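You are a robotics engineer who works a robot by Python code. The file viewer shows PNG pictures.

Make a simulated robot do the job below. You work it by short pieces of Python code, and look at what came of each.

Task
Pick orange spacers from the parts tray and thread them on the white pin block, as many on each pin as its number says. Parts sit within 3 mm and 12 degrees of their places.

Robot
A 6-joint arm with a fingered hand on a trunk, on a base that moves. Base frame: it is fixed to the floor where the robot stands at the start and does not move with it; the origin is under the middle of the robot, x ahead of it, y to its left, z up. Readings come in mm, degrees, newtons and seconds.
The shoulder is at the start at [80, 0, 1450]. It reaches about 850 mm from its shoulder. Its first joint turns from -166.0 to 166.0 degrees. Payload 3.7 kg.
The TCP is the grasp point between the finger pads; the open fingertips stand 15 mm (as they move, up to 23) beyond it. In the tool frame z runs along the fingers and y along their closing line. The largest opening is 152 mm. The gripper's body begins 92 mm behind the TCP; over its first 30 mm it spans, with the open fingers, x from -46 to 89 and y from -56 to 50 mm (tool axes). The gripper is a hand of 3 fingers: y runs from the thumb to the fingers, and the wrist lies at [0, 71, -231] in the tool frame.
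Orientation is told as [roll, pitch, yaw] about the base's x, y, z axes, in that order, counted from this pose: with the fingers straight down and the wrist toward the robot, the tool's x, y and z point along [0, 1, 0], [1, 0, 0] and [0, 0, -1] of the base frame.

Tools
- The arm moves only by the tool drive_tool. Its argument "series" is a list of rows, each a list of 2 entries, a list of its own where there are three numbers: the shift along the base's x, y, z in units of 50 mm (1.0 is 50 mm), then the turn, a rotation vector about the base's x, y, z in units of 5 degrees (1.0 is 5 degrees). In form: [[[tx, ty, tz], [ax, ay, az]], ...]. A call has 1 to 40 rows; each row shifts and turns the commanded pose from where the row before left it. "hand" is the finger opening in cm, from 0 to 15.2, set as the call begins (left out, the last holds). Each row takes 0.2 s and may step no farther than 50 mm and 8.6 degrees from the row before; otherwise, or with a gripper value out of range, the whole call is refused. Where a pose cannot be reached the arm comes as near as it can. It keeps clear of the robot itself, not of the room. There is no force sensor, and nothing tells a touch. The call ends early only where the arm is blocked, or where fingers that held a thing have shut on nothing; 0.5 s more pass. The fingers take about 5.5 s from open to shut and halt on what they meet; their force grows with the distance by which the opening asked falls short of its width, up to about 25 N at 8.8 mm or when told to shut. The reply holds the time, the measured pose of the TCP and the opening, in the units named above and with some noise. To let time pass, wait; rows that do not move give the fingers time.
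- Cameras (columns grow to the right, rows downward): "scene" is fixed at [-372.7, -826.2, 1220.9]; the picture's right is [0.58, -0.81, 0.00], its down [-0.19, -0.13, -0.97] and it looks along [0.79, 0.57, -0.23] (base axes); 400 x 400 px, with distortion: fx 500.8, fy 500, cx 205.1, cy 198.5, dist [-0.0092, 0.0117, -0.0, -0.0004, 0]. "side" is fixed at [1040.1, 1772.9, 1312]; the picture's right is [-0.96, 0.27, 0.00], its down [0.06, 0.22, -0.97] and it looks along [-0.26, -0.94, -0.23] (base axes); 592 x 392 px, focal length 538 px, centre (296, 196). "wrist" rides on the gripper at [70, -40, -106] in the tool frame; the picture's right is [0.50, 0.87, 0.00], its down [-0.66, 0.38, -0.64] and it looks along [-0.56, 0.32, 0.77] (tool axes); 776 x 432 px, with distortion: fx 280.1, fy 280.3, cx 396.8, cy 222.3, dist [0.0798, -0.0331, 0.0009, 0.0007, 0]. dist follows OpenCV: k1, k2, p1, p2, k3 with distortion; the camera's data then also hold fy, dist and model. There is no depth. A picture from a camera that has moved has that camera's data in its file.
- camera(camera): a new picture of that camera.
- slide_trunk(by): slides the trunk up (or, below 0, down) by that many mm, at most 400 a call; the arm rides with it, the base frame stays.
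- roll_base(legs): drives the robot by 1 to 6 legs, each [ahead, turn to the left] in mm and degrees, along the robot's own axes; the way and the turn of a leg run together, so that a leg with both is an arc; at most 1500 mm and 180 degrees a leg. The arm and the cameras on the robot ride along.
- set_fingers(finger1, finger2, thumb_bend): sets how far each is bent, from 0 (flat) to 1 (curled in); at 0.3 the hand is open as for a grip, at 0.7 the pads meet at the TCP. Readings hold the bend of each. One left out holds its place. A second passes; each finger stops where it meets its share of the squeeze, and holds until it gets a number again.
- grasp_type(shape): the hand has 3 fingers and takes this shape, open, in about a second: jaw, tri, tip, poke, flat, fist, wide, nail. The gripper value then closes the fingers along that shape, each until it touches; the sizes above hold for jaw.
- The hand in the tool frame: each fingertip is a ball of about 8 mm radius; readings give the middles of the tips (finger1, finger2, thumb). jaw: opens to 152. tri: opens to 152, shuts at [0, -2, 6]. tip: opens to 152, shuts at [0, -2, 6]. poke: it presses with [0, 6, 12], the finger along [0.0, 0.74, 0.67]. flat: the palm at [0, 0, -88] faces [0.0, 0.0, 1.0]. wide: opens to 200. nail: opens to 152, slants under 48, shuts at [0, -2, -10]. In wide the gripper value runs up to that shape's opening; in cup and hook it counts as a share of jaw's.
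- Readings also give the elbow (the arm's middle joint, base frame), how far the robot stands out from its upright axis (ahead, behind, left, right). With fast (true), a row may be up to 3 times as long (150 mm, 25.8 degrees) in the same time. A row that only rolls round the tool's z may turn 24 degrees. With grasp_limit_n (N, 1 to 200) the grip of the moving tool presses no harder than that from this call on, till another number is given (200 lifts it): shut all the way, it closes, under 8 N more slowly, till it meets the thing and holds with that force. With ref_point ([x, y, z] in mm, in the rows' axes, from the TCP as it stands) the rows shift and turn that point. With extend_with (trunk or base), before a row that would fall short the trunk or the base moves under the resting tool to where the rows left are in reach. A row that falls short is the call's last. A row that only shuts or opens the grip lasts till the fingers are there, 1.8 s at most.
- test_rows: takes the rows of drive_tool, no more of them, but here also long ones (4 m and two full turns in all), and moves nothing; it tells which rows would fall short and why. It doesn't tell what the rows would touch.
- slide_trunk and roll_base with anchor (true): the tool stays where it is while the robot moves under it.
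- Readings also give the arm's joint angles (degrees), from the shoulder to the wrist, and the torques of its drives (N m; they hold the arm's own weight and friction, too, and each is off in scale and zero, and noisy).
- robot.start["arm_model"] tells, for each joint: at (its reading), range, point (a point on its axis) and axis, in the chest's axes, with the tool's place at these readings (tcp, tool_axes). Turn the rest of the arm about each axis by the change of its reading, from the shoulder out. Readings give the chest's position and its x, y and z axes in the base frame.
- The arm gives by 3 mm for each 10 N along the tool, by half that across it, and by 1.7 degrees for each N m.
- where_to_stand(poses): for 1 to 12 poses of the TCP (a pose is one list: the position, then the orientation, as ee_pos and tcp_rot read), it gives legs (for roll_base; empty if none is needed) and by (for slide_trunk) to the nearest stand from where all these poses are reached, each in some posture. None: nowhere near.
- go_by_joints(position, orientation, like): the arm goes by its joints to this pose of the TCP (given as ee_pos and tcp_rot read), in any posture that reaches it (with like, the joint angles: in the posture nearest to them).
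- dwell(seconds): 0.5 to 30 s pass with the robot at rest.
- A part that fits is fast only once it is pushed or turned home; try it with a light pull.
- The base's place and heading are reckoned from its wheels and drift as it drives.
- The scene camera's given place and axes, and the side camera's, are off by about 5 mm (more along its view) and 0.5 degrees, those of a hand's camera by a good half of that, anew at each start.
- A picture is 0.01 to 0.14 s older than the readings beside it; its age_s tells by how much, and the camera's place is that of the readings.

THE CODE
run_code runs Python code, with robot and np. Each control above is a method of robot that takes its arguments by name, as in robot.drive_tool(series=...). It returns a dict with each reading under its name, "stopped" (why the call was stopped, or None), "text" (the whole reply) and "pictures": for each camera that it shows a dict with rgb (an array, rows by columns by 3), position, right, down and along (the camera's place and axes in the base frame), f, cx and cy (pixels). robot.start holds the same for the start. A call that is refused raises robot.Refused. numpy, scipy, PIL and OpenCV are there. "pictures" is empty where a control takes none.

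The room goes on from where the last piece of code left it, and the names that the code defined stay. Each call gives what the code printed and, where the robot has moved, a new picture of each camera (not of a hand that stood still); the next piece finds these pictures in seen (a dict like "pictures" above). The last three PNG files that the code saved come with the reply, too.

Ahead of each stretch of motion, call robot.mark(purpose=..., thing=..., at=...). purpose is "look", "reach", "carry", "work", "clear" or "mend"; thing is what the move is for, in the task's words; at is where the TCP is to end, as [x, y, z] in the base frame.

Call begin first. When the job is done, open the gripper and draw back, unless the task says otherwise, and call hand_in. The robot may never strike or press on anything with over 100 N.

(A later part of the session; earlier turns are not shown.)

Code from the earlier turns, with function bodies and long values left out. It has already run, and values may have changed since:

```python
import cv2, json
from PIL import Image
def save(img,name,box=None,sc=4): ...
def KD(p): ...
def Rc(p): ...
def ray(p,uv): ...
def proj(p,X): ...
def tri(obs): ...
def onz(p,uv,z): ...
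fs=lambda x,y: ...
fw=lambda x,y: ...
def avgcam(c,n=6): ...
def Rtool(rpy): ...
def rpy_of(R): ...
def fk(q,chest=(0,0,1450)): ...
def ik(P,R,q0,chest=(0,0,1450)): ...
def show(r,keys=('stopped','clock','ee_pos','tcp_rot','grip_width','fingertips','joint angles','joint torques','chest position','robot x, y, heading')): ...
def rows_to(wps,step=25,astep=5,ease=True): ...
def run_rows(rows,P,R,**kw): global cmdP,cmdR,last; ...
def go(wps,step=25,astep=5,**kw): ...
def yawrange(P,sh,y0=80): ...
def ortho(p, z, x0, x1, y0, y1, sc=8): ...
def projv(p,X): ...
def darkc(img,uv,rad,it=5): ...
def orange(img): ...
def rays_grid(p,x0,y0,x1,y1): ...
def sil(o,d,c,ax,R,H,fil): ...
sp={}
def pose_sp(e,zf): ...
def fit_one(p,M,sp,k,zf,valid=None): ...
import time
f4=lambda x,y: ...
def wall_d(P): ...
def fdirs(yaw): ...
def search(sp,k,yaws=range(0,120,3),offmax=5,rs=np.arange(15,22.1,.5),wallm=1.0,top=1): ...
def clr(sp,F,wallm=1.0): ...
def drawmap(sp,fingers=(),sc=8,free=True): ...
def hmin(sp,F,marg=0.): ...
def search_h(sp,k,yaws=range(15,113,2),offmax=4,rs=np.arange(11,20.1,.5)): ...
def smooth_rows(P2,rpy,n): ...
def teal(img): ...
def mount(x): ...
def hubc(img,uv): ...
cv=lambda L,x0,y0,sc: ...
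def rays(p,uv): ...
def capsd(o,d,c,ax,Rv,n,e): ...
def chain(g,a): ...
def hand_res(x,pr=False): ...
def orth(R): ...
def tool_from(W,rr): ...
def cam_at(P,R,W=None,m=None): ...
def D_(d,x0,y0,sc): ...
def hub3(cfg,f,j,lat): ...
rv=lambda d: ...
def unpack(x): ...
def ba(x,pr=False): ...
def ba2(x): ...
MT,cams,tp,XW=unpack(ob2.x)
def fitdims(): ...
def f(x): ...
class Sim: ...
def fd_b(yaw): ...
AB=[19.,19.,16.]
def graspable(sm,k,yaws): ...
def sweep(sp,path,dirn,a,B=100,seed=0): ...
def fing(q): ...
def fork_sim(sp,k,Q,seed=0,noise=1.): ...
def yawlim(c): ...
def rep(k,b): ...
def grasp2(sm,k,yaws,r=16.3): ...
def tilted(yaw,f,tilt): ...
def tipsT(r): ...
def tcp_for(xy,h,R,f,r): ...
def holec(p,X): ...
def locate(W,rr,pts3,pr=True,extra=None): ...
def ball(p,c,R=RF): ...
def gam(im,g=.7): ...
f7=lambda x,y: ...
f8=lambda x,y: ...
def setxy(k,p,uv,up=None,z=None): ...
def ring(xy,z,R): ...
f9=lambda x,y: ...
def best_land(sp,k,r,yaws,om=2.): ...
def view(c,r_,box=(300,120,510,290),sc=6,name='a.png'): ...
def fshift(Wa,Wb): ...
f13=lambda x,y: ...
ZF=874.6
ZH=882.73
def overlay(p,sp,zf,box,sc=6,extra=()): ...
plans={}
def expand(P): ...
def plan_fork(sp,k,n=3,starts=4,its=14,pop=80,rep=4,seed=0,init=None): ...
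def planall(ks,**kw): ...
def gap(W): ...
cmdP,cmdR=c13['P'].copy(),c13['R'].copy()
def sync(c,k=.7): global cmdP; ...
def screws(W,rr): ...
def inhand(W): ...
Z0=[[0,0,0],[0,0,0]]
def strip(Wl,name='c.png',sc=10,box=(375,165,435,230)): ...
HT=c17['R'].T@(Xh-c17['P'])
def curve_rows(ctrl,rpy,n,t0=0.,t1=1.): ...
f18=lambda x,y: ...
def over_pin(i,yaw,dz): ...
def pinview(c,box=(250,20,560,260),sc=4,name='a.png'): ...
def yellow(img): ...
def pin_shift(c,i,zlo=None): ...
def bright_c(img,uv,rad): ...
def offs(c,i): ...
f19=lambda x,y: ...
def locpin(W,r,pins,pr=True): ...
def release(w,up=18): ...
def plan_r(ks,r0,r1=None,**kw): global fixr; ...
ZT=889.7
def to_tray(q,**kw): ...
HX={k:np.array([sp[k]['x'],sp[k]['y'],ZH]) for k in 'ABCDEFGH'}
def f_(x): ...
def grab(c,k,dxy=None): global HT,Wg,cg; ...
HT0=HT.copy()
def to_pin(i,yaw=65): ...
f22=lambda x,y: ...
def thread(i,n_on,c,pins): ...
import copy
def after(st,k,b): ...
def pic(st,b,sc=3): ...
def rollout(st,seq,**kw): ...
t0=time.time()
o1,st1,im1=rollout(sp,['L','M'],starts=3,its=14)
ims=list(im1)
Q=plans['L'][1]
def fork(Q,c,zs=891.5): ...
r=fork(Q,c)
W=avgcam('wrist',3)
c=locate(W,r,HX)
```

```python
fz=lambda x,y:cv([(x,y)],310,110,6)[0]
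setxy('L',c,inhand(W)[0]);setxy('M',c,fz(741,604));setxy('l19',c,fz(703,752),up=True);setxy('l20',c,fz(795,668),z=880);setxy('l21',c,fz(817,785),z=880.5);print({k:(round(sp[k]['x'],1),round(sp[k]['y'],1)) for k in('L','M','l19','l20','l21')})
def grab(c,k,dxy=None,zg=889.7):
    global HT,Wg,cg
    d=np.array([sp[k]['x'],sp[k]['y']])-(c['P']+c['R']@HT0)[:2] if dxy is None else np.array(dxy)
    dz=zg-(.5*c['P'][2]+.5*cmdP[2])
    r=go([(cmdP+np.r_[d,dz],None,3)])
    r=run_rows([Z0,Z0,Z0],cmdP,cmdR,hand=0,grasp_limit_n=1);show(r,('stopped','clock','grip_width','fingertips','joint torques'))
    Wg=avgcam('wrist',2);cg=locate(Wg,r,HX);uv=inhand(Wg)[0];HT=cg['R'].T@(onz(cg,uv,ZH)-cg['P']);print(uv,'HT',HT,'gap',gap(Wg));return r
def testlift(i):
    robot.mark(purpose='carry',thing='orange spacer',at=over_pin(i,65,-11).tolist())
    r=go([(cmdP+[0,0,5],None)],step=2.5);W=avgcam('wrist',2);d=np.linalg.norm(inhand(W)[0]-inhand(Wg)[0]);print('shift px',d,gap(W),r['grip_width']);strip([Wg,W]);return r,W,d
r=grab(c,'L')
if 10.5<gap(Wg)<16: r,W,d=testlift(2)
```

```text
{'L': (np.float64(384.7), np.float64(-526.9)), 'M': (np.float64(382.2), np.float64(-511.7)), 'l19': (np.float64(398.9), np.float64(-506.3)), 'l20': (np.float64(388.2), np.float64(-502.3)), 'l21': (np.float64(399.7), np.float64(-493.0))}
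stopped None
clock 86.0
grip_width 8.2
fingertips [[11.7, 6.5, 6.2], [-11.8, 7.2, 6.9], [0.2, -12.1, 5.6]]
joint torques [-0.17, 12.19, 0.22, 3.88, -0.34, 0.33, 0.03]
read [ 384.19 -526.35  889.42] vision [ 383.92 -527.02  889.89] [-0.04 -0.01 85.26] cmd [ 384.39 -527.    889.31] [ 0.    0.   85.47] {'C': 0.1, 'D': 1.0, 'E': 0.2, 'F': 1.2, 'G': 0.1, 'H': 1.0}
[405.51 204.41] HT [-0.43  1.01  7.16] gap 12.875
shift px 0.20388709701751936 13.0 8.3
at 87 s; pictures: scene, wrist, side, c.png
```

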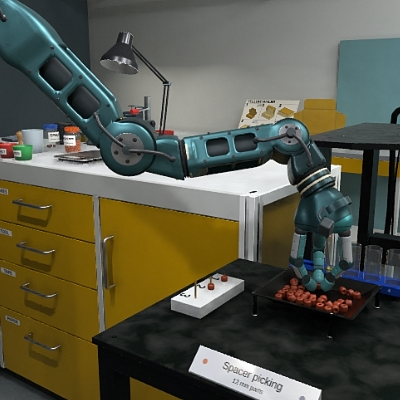

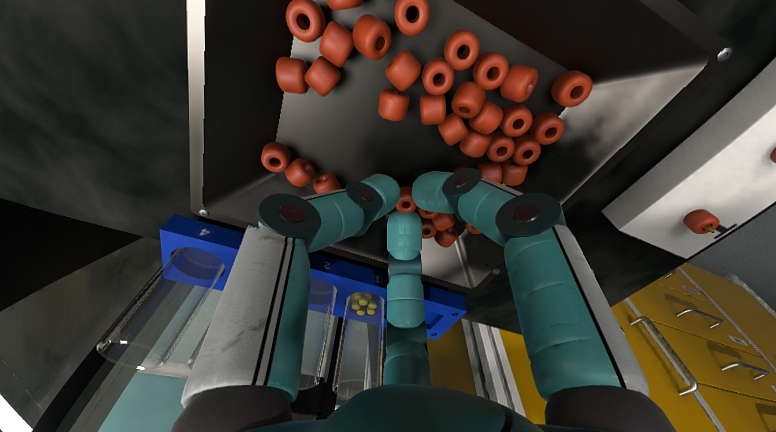

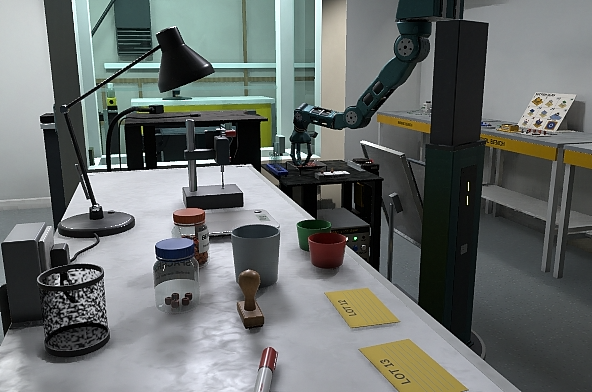

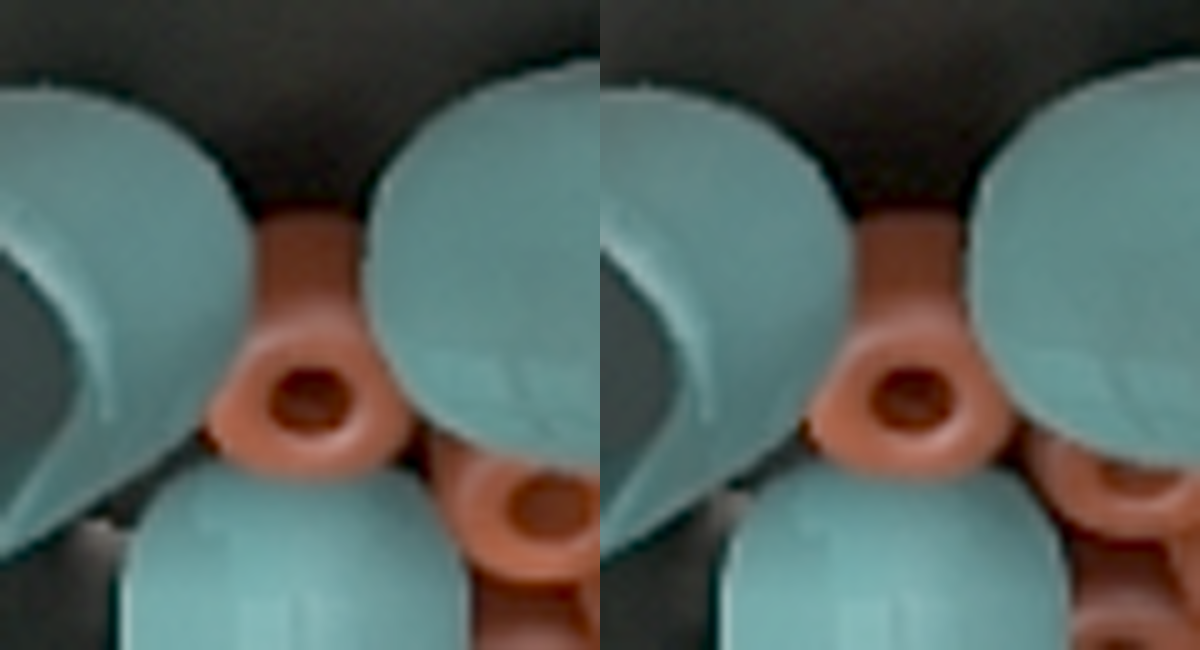

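```python
del sp['L']
r=to_pin(2);show(r)
HX2={k:np.array([sp[k]['x'],sp[k]['y'],ZH]) for k in 'EGCDB'}
W23=W=avgcam('wrist',4);print(inhand(W),gap(W));c23=c=locpin(W,r,[3]);print(offs(c,2));pinview(c,(330,10,510,240),5,name='b.png');strip([Wg,W],box=(375,155,435,230))
Image.fromarray(gam(overlay(c,sp,ZF,(70,150,270,320),7))).save('a.png')
```

```text
stopped None
clock 90.4
ee_pos [287.0, -370.2, 922.1]
tcp_rot [0.2, -0.2, 64.7]
grip_width 8.3
fingertips [[11.7, 6.5, 6.2], [-11.8, 7.2, 6.9], [0.2, -12.1, 5.6]]
joint angles [-13.7, 8.5, 0.0, 112.8, -37.5, -101.6, -125.9]
joint torques [0.23, 7.37, 0.06, 3.88, -0.34, 0.41, 0.05]
chest position [52.9, -0.6, 1379.3]
robot x, y, heading [55.5, 1.2, -60.2]
(array([405.33, 204.65]), array([0.28, 0.44, 5.73])) 13.625
read [ 286.8  -370.57  921.48] vision [ 286.31 -370.71  921.66] [ 0.17 -0.12 64.98] cmd [ 287.48 -370.67  921.54] [ 0.  0. 65.] {'E': 0.2, 'G': 0.2, 'C': 0.1, 'D': 0.3, 'B': 0.1, 'x0': 0.4}
(array([ 1.22, -0.02]), np.float64(11.462816039546738))
at 90 s; pictures: scene, wrist, side, b.png, c.png, a.png
```

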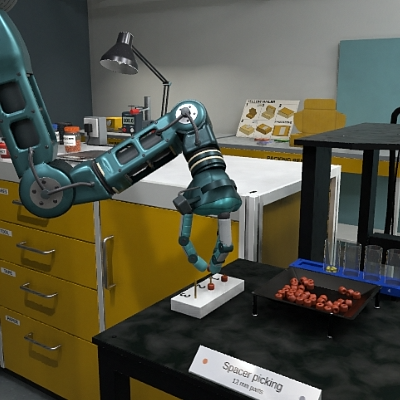

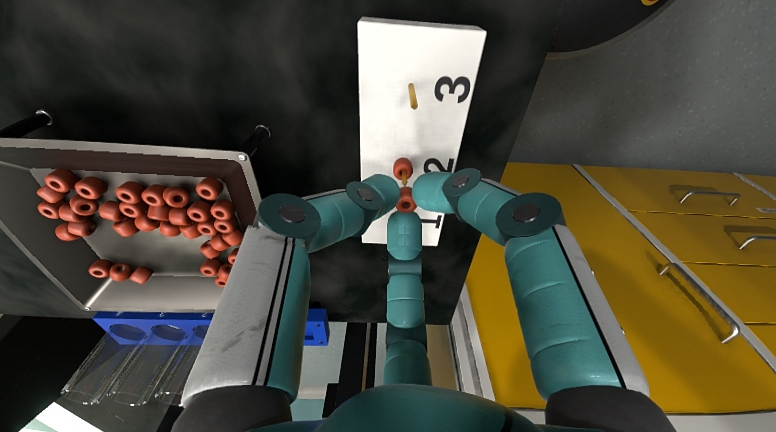

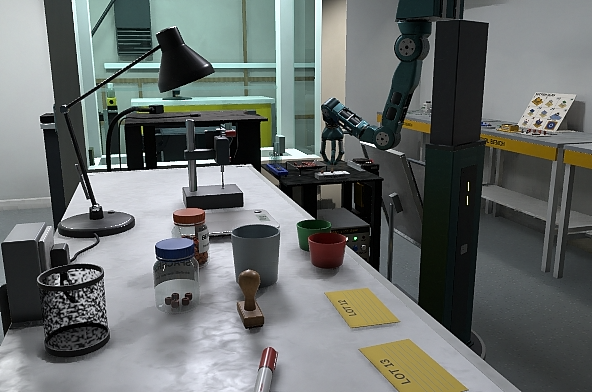

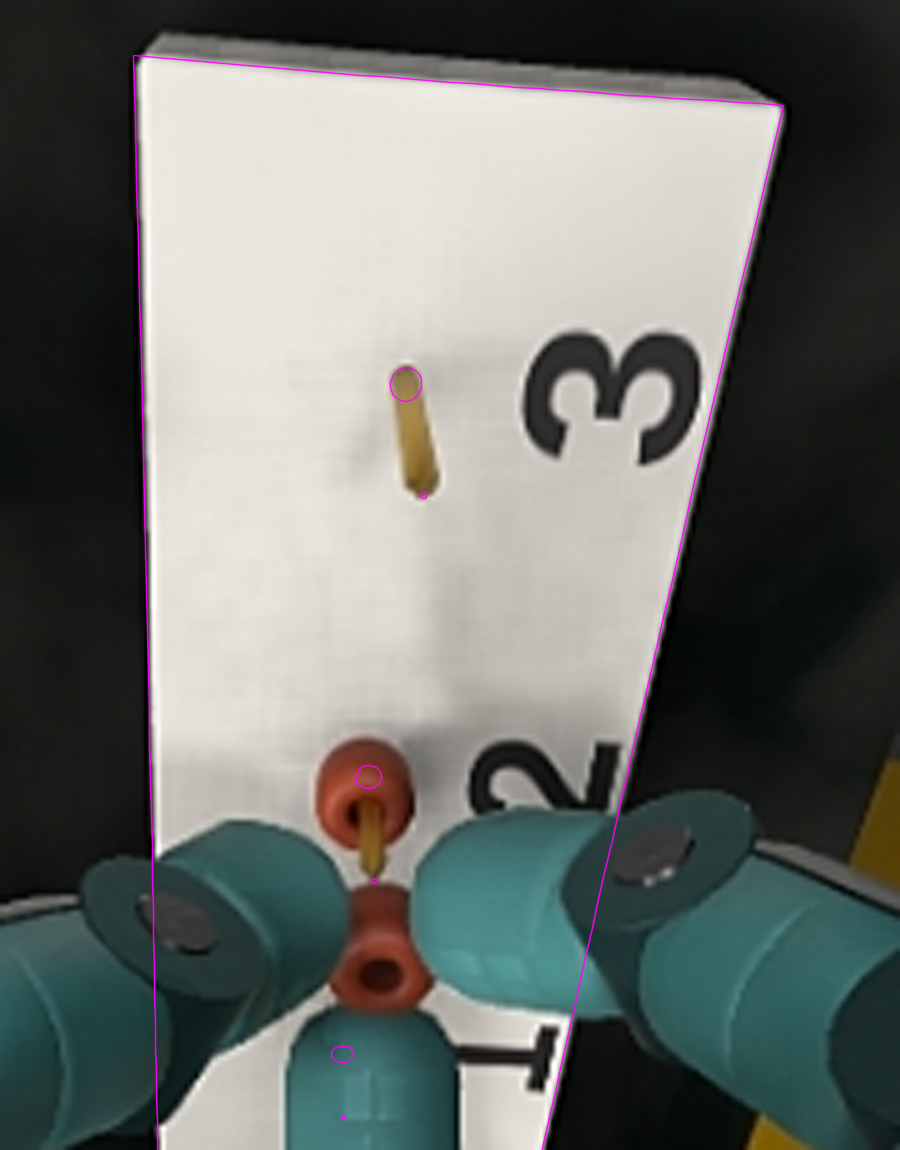

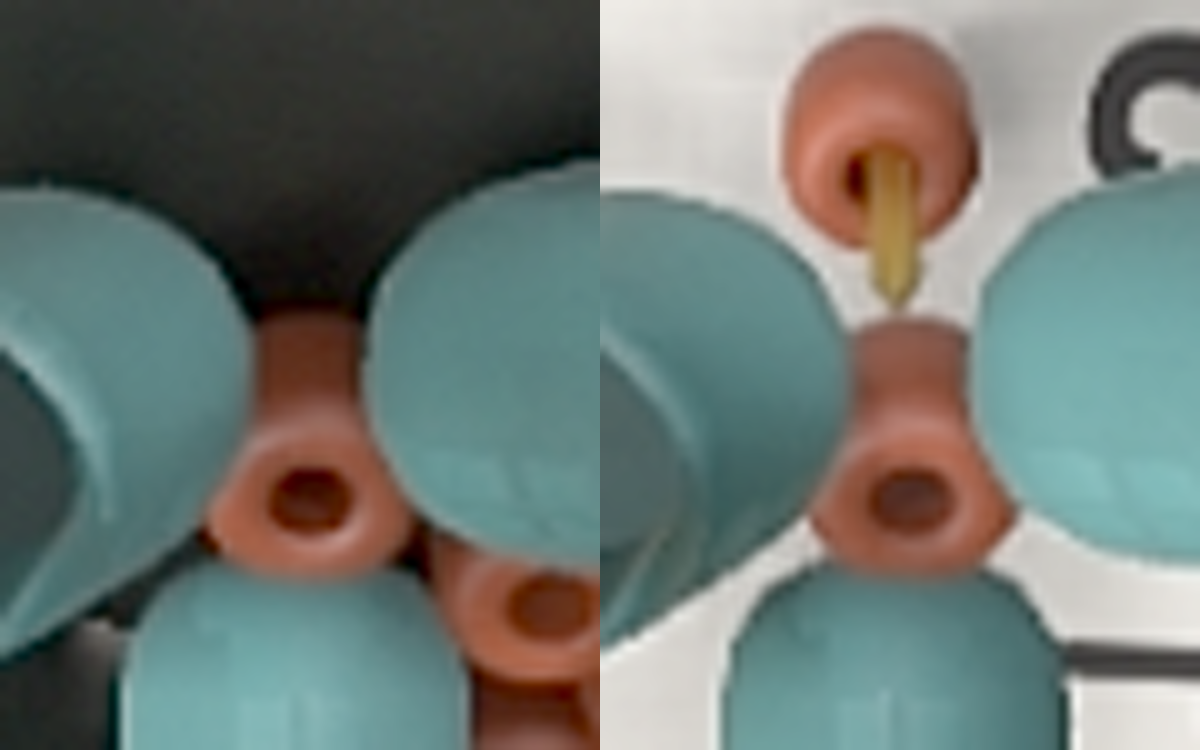

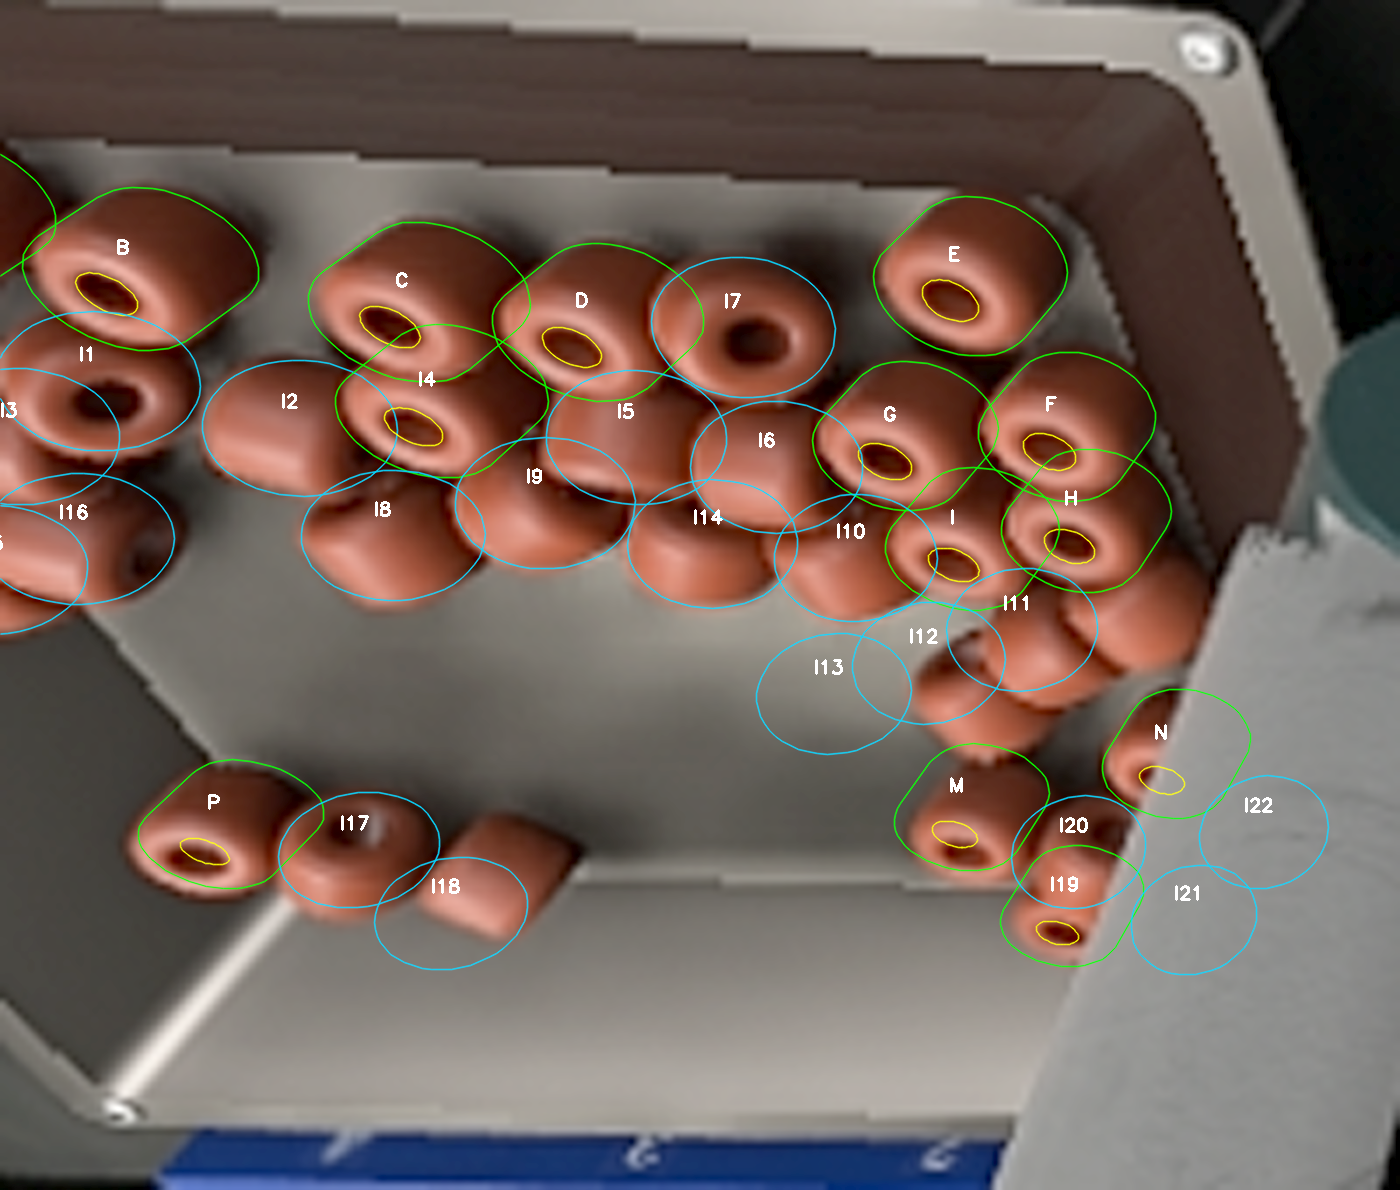

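```python
f23=lambda x,y:cv([(x,y)],70,150,7)[0]
for k,uv in dict(l18=(500,877),l13=(988,700),l12=(1056,648),l11=(1138,610)).items(): setxy(k,c23,f23(*uv),z=880.2)
setxy('M',c23,f23(966,850));print({k:(round(sp[k]['x'],1),round(sp[k]['y'],1)) for k in('M','l18','l13','l12','l11')})
def thread(i,n_on,c,pins,bias=(-.45,.2)):
    d,h=offs(c,i);d=d+bias
    r=go([(cmdP+np.r_[d,-(h-4)],None,4),(cmdP+np.r_[d,-(h-1.2)],None,3)])
    W=avgcam('wrist',3);c=locpin(W,r,pins);d,h=offs(c,i);print('at tip',d,h,inhand(W)[0]);Wa=W
    if np.linalg.norm(d)>1.0: strip([W],box=(375,155,435,230));return c,r
    depth=10*(i-n_on)+4-3
    r=go([(cmdP+np.r_[.7*d,-(h+4)],None,2.7),(cmdP+np.r_[.7*d,-(h+depth)],None,4)]);show(r,('stopped','clock','grip_width','joint torques'))
    W=avgcam('wrist',3);c=locpin(W,r,pins);print('down',offs(c,i),inhand(W)[0]);strip([Wa,W],box=(375,155,435,230));return c,r
c,r=thread(2,1,c23,[3])
```

```text
{'M': (np.float64(384.8), np.float64(-511.4)), 'l18': (np.float64(395.4), np.float64(-564.3)), 'l13': (np.float64(363.6), np.float64(-503.7)), 'l12': (np.float64(355.5), np.float64(-494.7)), 'l11': (np.float64(349.6), np.float64(-485.2))}
read [ 286.93 -370.36  912.38] vision [ 286.85 -370.42  911.93] [ 0.22 -0.2  65.06] cmd [ 288.26 -370.48  911.28] [ 0.  0. 65.] {'E': 0.2, 'G': 0.3, 'C': 0.0, 'D': 0.6, 'B': 0.1, 'x0': 0.2}
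at tip [ 0.69 -0.33] 1.733784441819921 [405.4  204.61]
stopped None
clock 92.5
grip_width 8.3
joint torques [-0.04, 6.81, 0.0, 3.98, -0.31, 0.31, 0.12]
read [ 287.29 -370.35  899.54] vision [ 287.71 -370.55  899.33] [ 0.23 -0.22 65.  ] cmd [ 288.74 -370.71  898.55] [ 0.  0. 65.] {'E': 0.3, 'G': 0.1, 'C': 0.5, 'D': 0.4, 'B': 2.9, 'x0': 0.1}
down (array([-0.16, -0.2 ]), np.float64(-10.86753910562095)) [404.84 204.69]
at 93 s; pictures: scene, wrist, side, c.png
```

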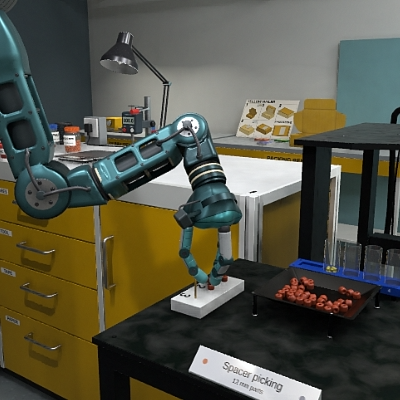

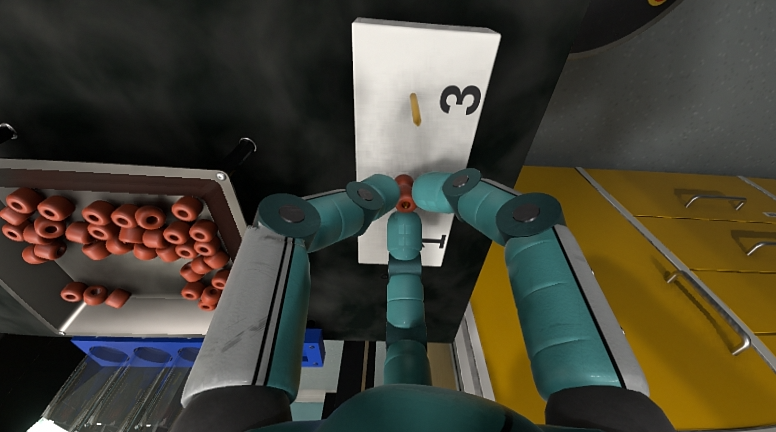

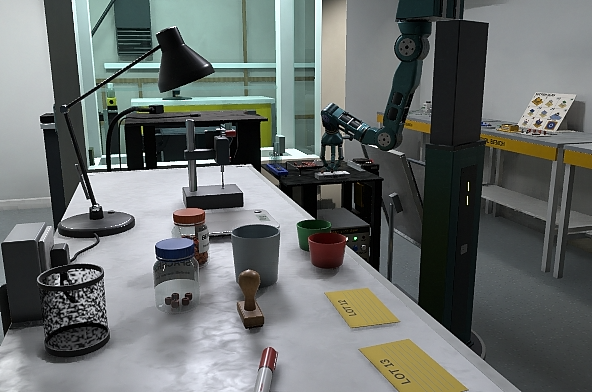

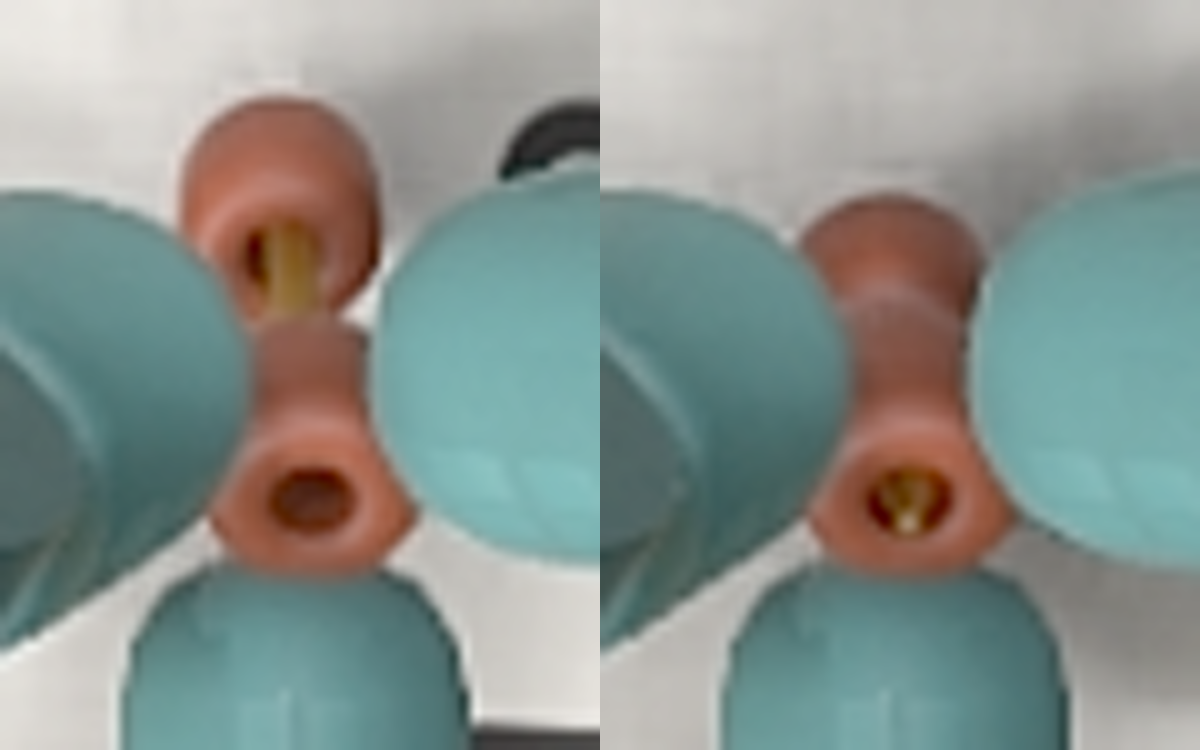

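```python
def drag_goal(st,k,yaws,r=17.2,need=2.5):
    s2={n:e for n,e in st.items() if n!=k};c0=np.array([st[k]['x'],st[k]['y']])
    q=np.array([(x,y,yw,r) for x in np.arange(335,392,1.) for y in np.arange(-578,-498,1.) for yw in yaws]);sm=Sim(s2,len(q),0,0.,0)
    cl=sm.clear(q[:,:2],q[:,2],q[:,3],AB,wm=2);d=np.hypot(sm.x-q[:,:1],sm.y-q[:,1:2]).min(1)
    L=np.linalg.norm(q[:,:2]-c0,axis=1)+1e3*((cl<need)|(d<18));return q[L.argmin()],L.min()
print(drag_goal(sp,'l19',range(50,101,5)))
r=release(1.8,up=20)
W=avgcam('wrist',2);strip([W],box=(365,145,445,230));print(gap(W),r['fingertips'])
ZB=883.6 # ball centre height when a tip stands on the tray floor
def tcp_ball(X,R,f,r): return np.array(X)-R@tipsT(r)[f]
Rd=tilted(80,1,11);X=np.array([sp['l19']['x'],sp['l19']['y'],ZB+10+8]);P=tcp_ball(X,Rd,1,17.2)
rows=curve_rows([cmdP+[0,-5,25],P+[0,0,35],P],rpy_of(Rd),13);t=robot.test_rows(series=rows[0])['text'];print(t)
assert 'every row' in t
robot.mark(purpose='reach',thing='orange spacer',at=(P-[0,0,9]).tolist())
r=run_rows(*rows);show(r)
HX={k:np.array([sp[k]['x'],sp[k]['y'],ZH]) for k in ['B','C','D','E','G','l4']};HX['J']=XW['J']
W=avgcam('wrist',3);c=locate(W,r,HX);view(c,17.2,(300,110,530,280),6,'b.png')
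save(gam(avgcam('scene',4)['rgb']),'a.png',(260,245,400,325),10)
```

```text
(array([ 383. , -531. ,   90. ,   17.2]), np.float64(29.37053071611373))
29.0 [[15.8, 8.9, 6.5], [-15.0, 9.2, 6.2], [-0.2, -17.3, 6.5]]
every row is in reach
fingertips at the last pose, as now bent (base frame): [[368.0, -500.0, 906.0], [399.0, -505.0, 901.0], [380.0, -528.0, 907.0]]
stopped None
clock 97.7
ee_pos [383.7, -510.1, 912.4]
tcp_rot [9.9, 5.3, 80.3]
grip_width 16.7
fingertips [[15.8, 8.9, 6.5], [-15.0, 9.2, 6.2], [-0.2, -17.3, 6.5]]
joint angles [-14.4, 36.9, 0.0, 61.7, -41.7, -78.0, -128.0]
joint torques [-0.18, 13.88, -0.03, 4.34, -0.68, 0.3, 0.07]
chest position [52.8, -0.7, 1379.3]
robot x, y, heading [55.5, 1.2, -60.2]
read [ 383.72 -510.62  911.49] vision [ 383.99 -510.84  911.97] [ 9.89  5.28 80.23] cmd [ 384.1  -511.65  910.97] [ 9.56  5.47 80.46] {'C': 0.2, 'D': 0.7, 'E': 0.2, 'G': 0.3, 'l4': 0.2, 'J': 0.0}
tips [[369.9, -500.0], [398.7, -505.5], [379.9, -528.1]] [24.8  19.7  24.62]
at 98 s; pictures: scene, wrist, side, c.png, b.png, a.png
```

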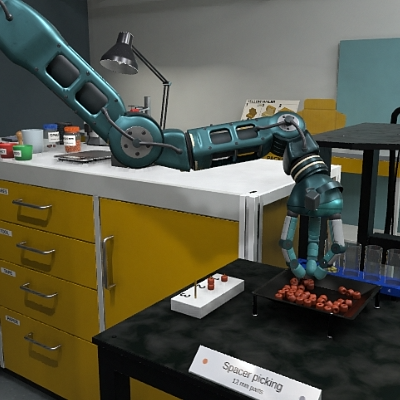

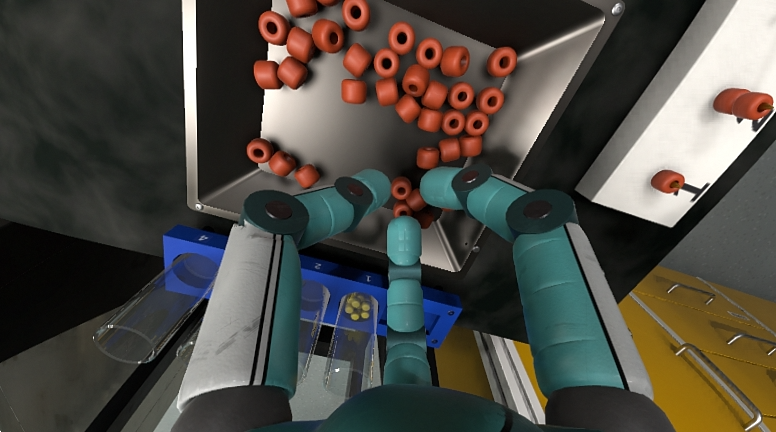

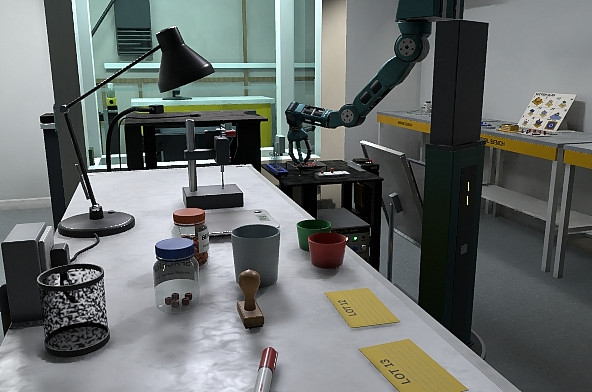

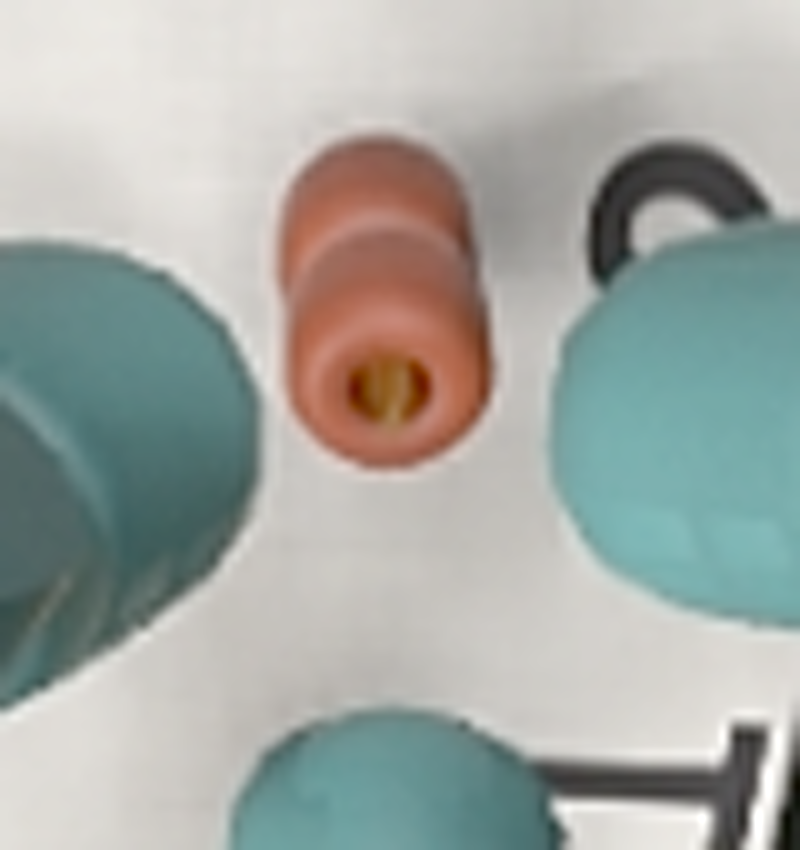

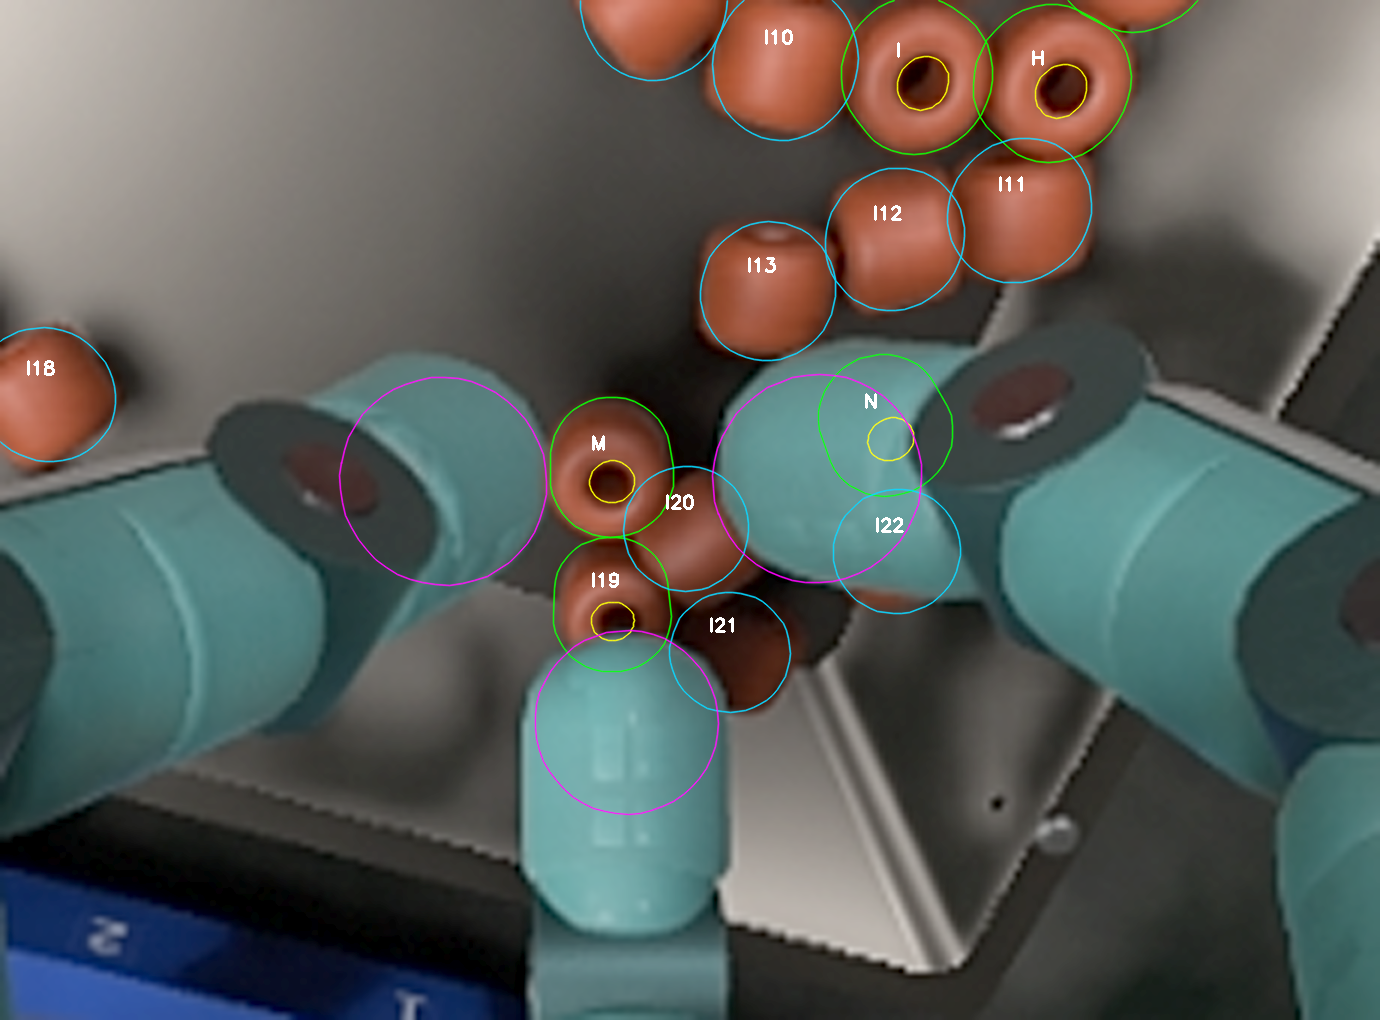

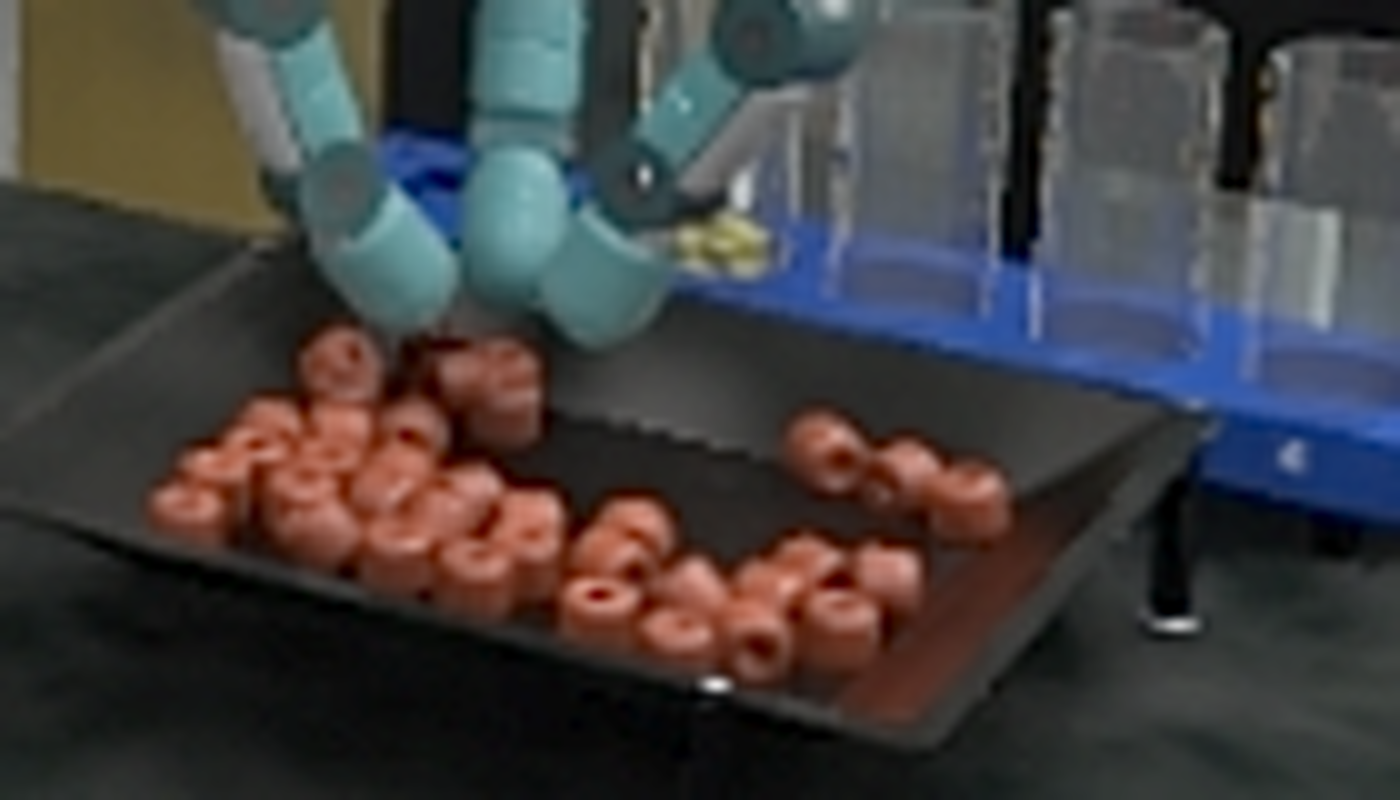

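```python
fy=lambda x,y:cv([(x,y)],300,110,6)[0]
setxy('l20',c,fy(697,535),z=880);setxy('l21',c,fy(738,655),z=880.5);setxy('l19',c,fy(615,622))
b0=c['P']+c['R']@tipsT(17.2)[1];off=cmdP-b0;print(b0)
robot.mark(purpose='work',thing='orange spacer, drawn into the free patch',at=(np.array([382,-534,891.7])+off).tolist())
r=go([(np.array([398.5,-506.4,895])+off,None,4),(np.array([398.5,-506.4,891.7])+off,None,1.7),(np.array([398.0,-517,891.7])+off,None,2.7)]);show(r)
W=avgcam('wrist',3);c=locate(W,r,HX);view(c,17.2,(340,140,480,270),8,'b.png');print(c['P']+c['R']@tipsT(17.2)[1])
save(gam(avgcam('scene',4)['rgb']),'a.png',(280,250,360,315),12)
```

```text
[ 398.72 -505.49  902.55]
stopped None
clock 99.5
ee_pos [384.1, -522.9, 900.2]
tcp_rot [9.8, 5.5, 80.2]
grip_width 17.3
fingertips [[15.9, 8.5, 6.3], [-15.0, 9.1, 5.9], [-0.2, -17.3, 6.5]]
joint angles [-13.4, 38.8, 0.0, 55.6, -42.1, -74.3, -125.8]
joint torques [0.28, 14.08, 0.28, 4.75, -0.62, 0.28, -0.01]
chest position [53.0, -0.7, 1379.3]
robot x, y, heading [55.5, 1.2, -60.2]
read [ 383.21 -521.93  899.77] vision [ 383.2  -521.97  900.37] [ 9.84  5.44 80.23] cmd [ 383.38 -523.15  900.12] [ 9.56  5.47 80.46] {'C': 0.3, 'D': 0.5, 'E': 0.2, 'G': 0.3, 'l4': 0.1, 'J': 0.1}
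tips [[369.1, -511.2], [397.9, -516.6], [379.1, -539.2]] [13.15  8.09 13.06]
[ 397.93 -516.65  890.94]
at 100 s; pictures: scene, wrist, side, b.png, a.png
```

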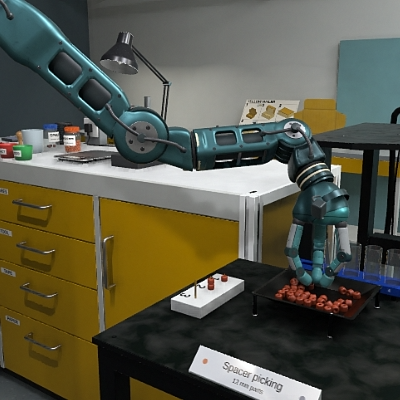

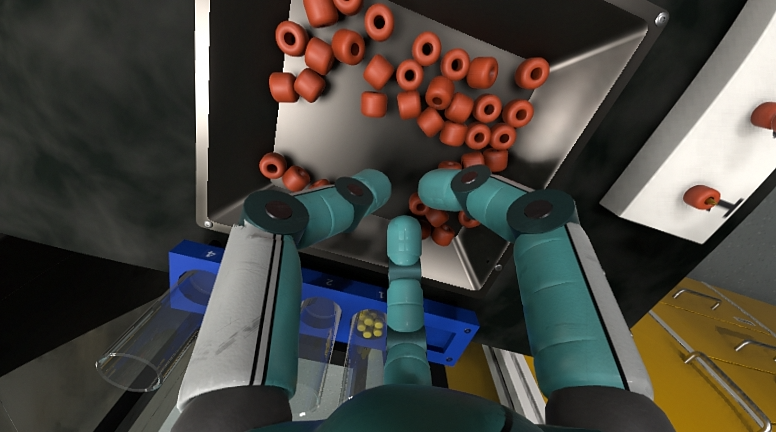

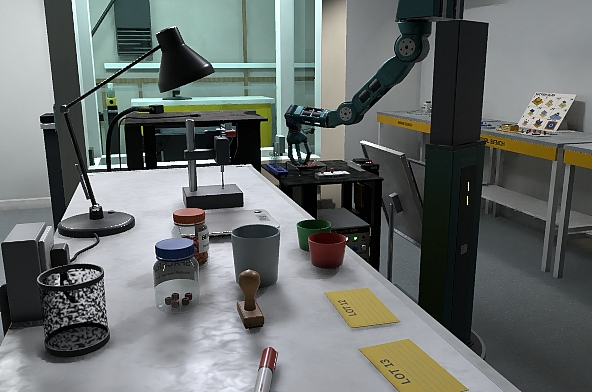

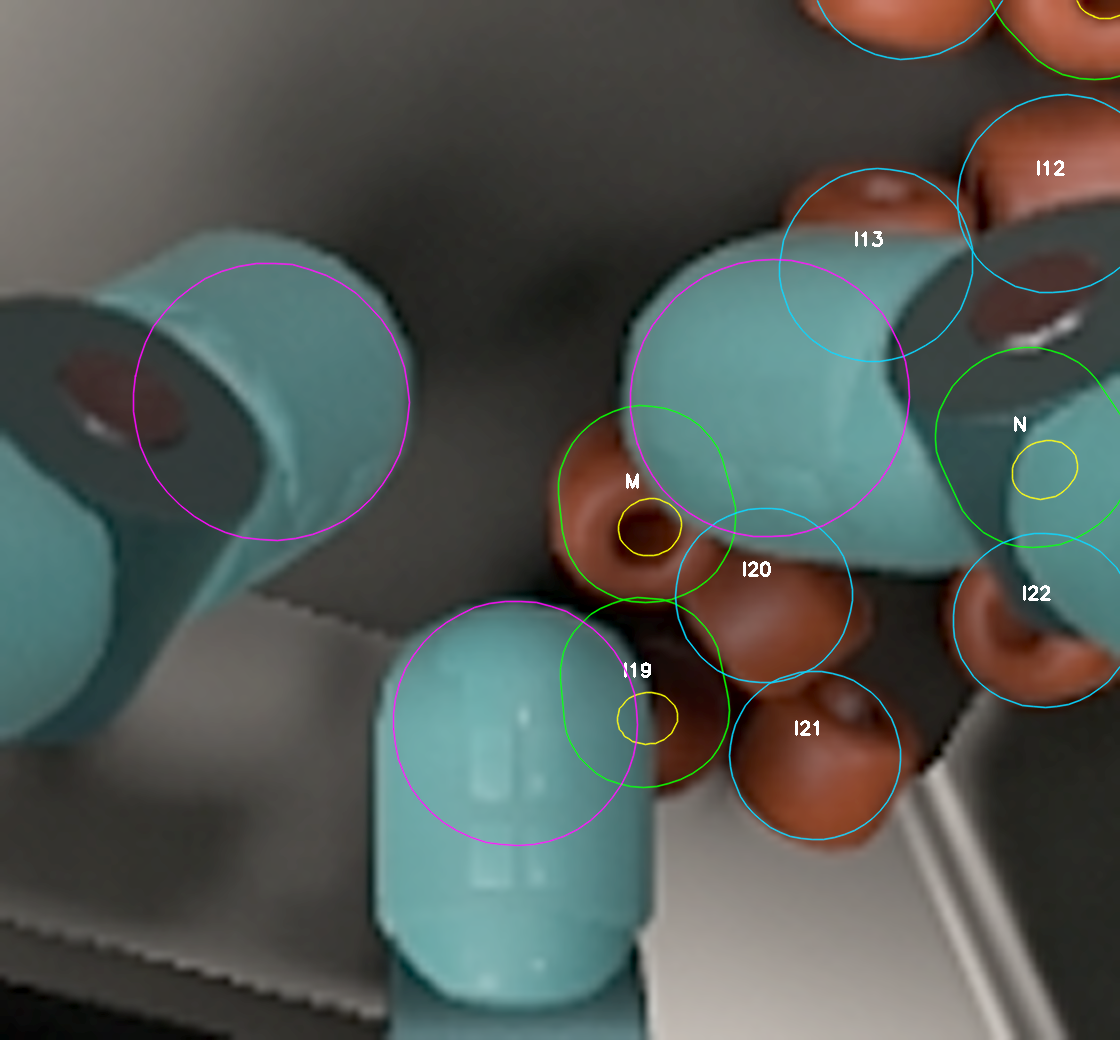

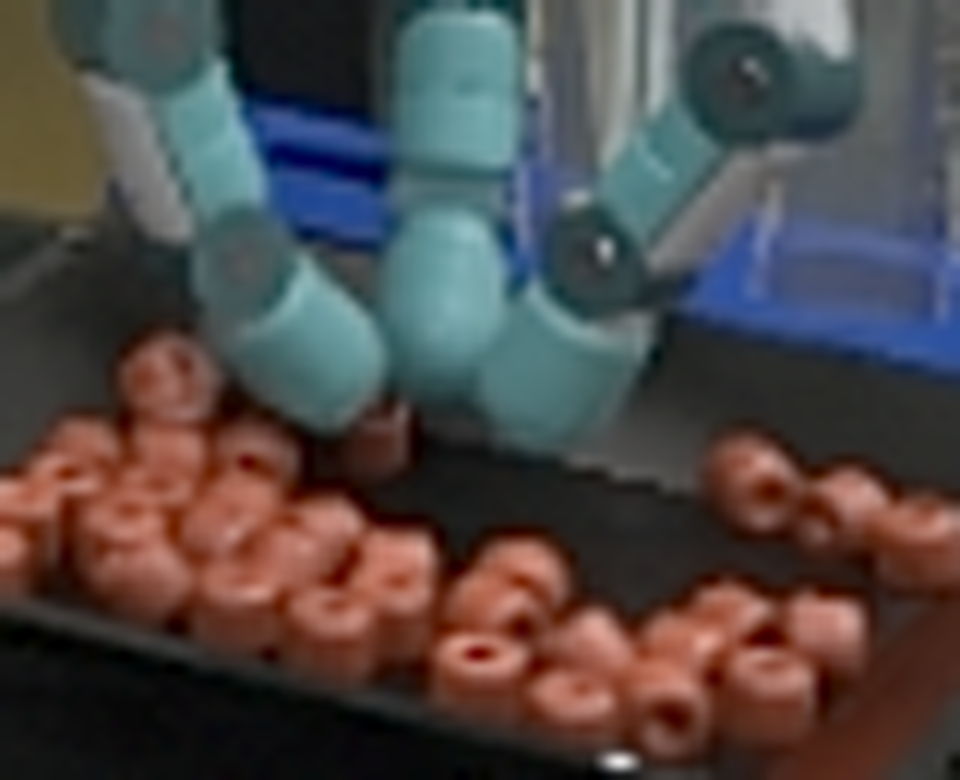

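```python
W24=W=avgcam('wrist',10);c24=c
Image.fromarray(cv2.resize(gam(W['rgb'],.4)[190:255,395:470],None,fx=14,fy=14,interpolation=cv2.INTER_CUBIC)).save('b.png')
t0=time.time();sp2=copy.deepcopy(sp);sp2['l19']['up']=False
o2_,st2,im2=rollout(sp2,['M'],starts=3,its=16)
ims=list(im2)
for k in('N','l4'):
    b=plan_fork(st2,k,n=4,starts=3,its=16);rep(k,b);ims.append(pic(st2,b))
for k in('N','l4','I'):
    b=plan_fork(sp2,k,n=4,starts=2,its=16);rep(k,b);ims.append(pic(sp2,b))
print(time.time()-t0)
Image.fromarray(np.vstack([np.hstack(ims[:3]),np.hstack(ims[3:])])).save('a.png')
```

```text
M score -2.4 ok 1.00 land 3.1 jam 0.6 oth 15.2 mv 50 wl 4.0 [[382.4, -533.3, 84.4, 17.0], [383.1, -532.8, 84.8, 17.0], [383.4, -513.8, 88.2, 17.0]]
N score -7.9 ok 0.90 land 4.8 jam 1.1 oth 15.4 mv 103 wl 5.2 [[377.0, -522.6, 56.8, 11.8], [367.0, -517.7, 62.4, 17.1], [368.5, -505.3, 51.9, 17.1], [366.0, -498.8, 74.6, 17.1]]
l4 score -11.5 ok 0.75 land 3.3 jam 1.5 oth 12.3 mv 182 wl 9.0 [[367.0, -552.5, 60.8, 11.4], [351.6, -550.8, 65.8, 11.4], [340.9, -546.8, 56.4, 18.4], [327.1, -531.9, 63.8, 18.4]]
N score -17.3 ok 0.52 land 4.1 jam 2.2 oth 10.4 mv 162 wl 4.9 [[381.3, -533.0, 79.4, 12.3], [373.3, -516.5, 53.6, 12.3], [371.6, -500.2, 68.5, 10.4], [365.8, -494.7, 91.1, 17.0]]
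l4 score -12.9 ok 0.66 land 2.6 jam 1.5 oth 12.8 mv 202 wl 9.0 [[366.6, -553.0, 60.3, 12.2], [355.4, -558.8, 52.4, 17.5], [341.9, -551.4, 52.2, 19.1], [327.7, -530.4, 56.2, 19.1]]
I score -10.7 ok 0.75 land 4.1 jam 1.6 oth 17.3 mv 176 wl 9.0 [[377.3, -535.2, 84.5, 13.3], [362.1, -528.5, 72.6, 13.3], [343.1, -511.7, 84.1, 10.4], [346.2, -502.4, 87.6, 17.2]]
51.02889800071716
at 100 s; pictures: b.png, a.png
```

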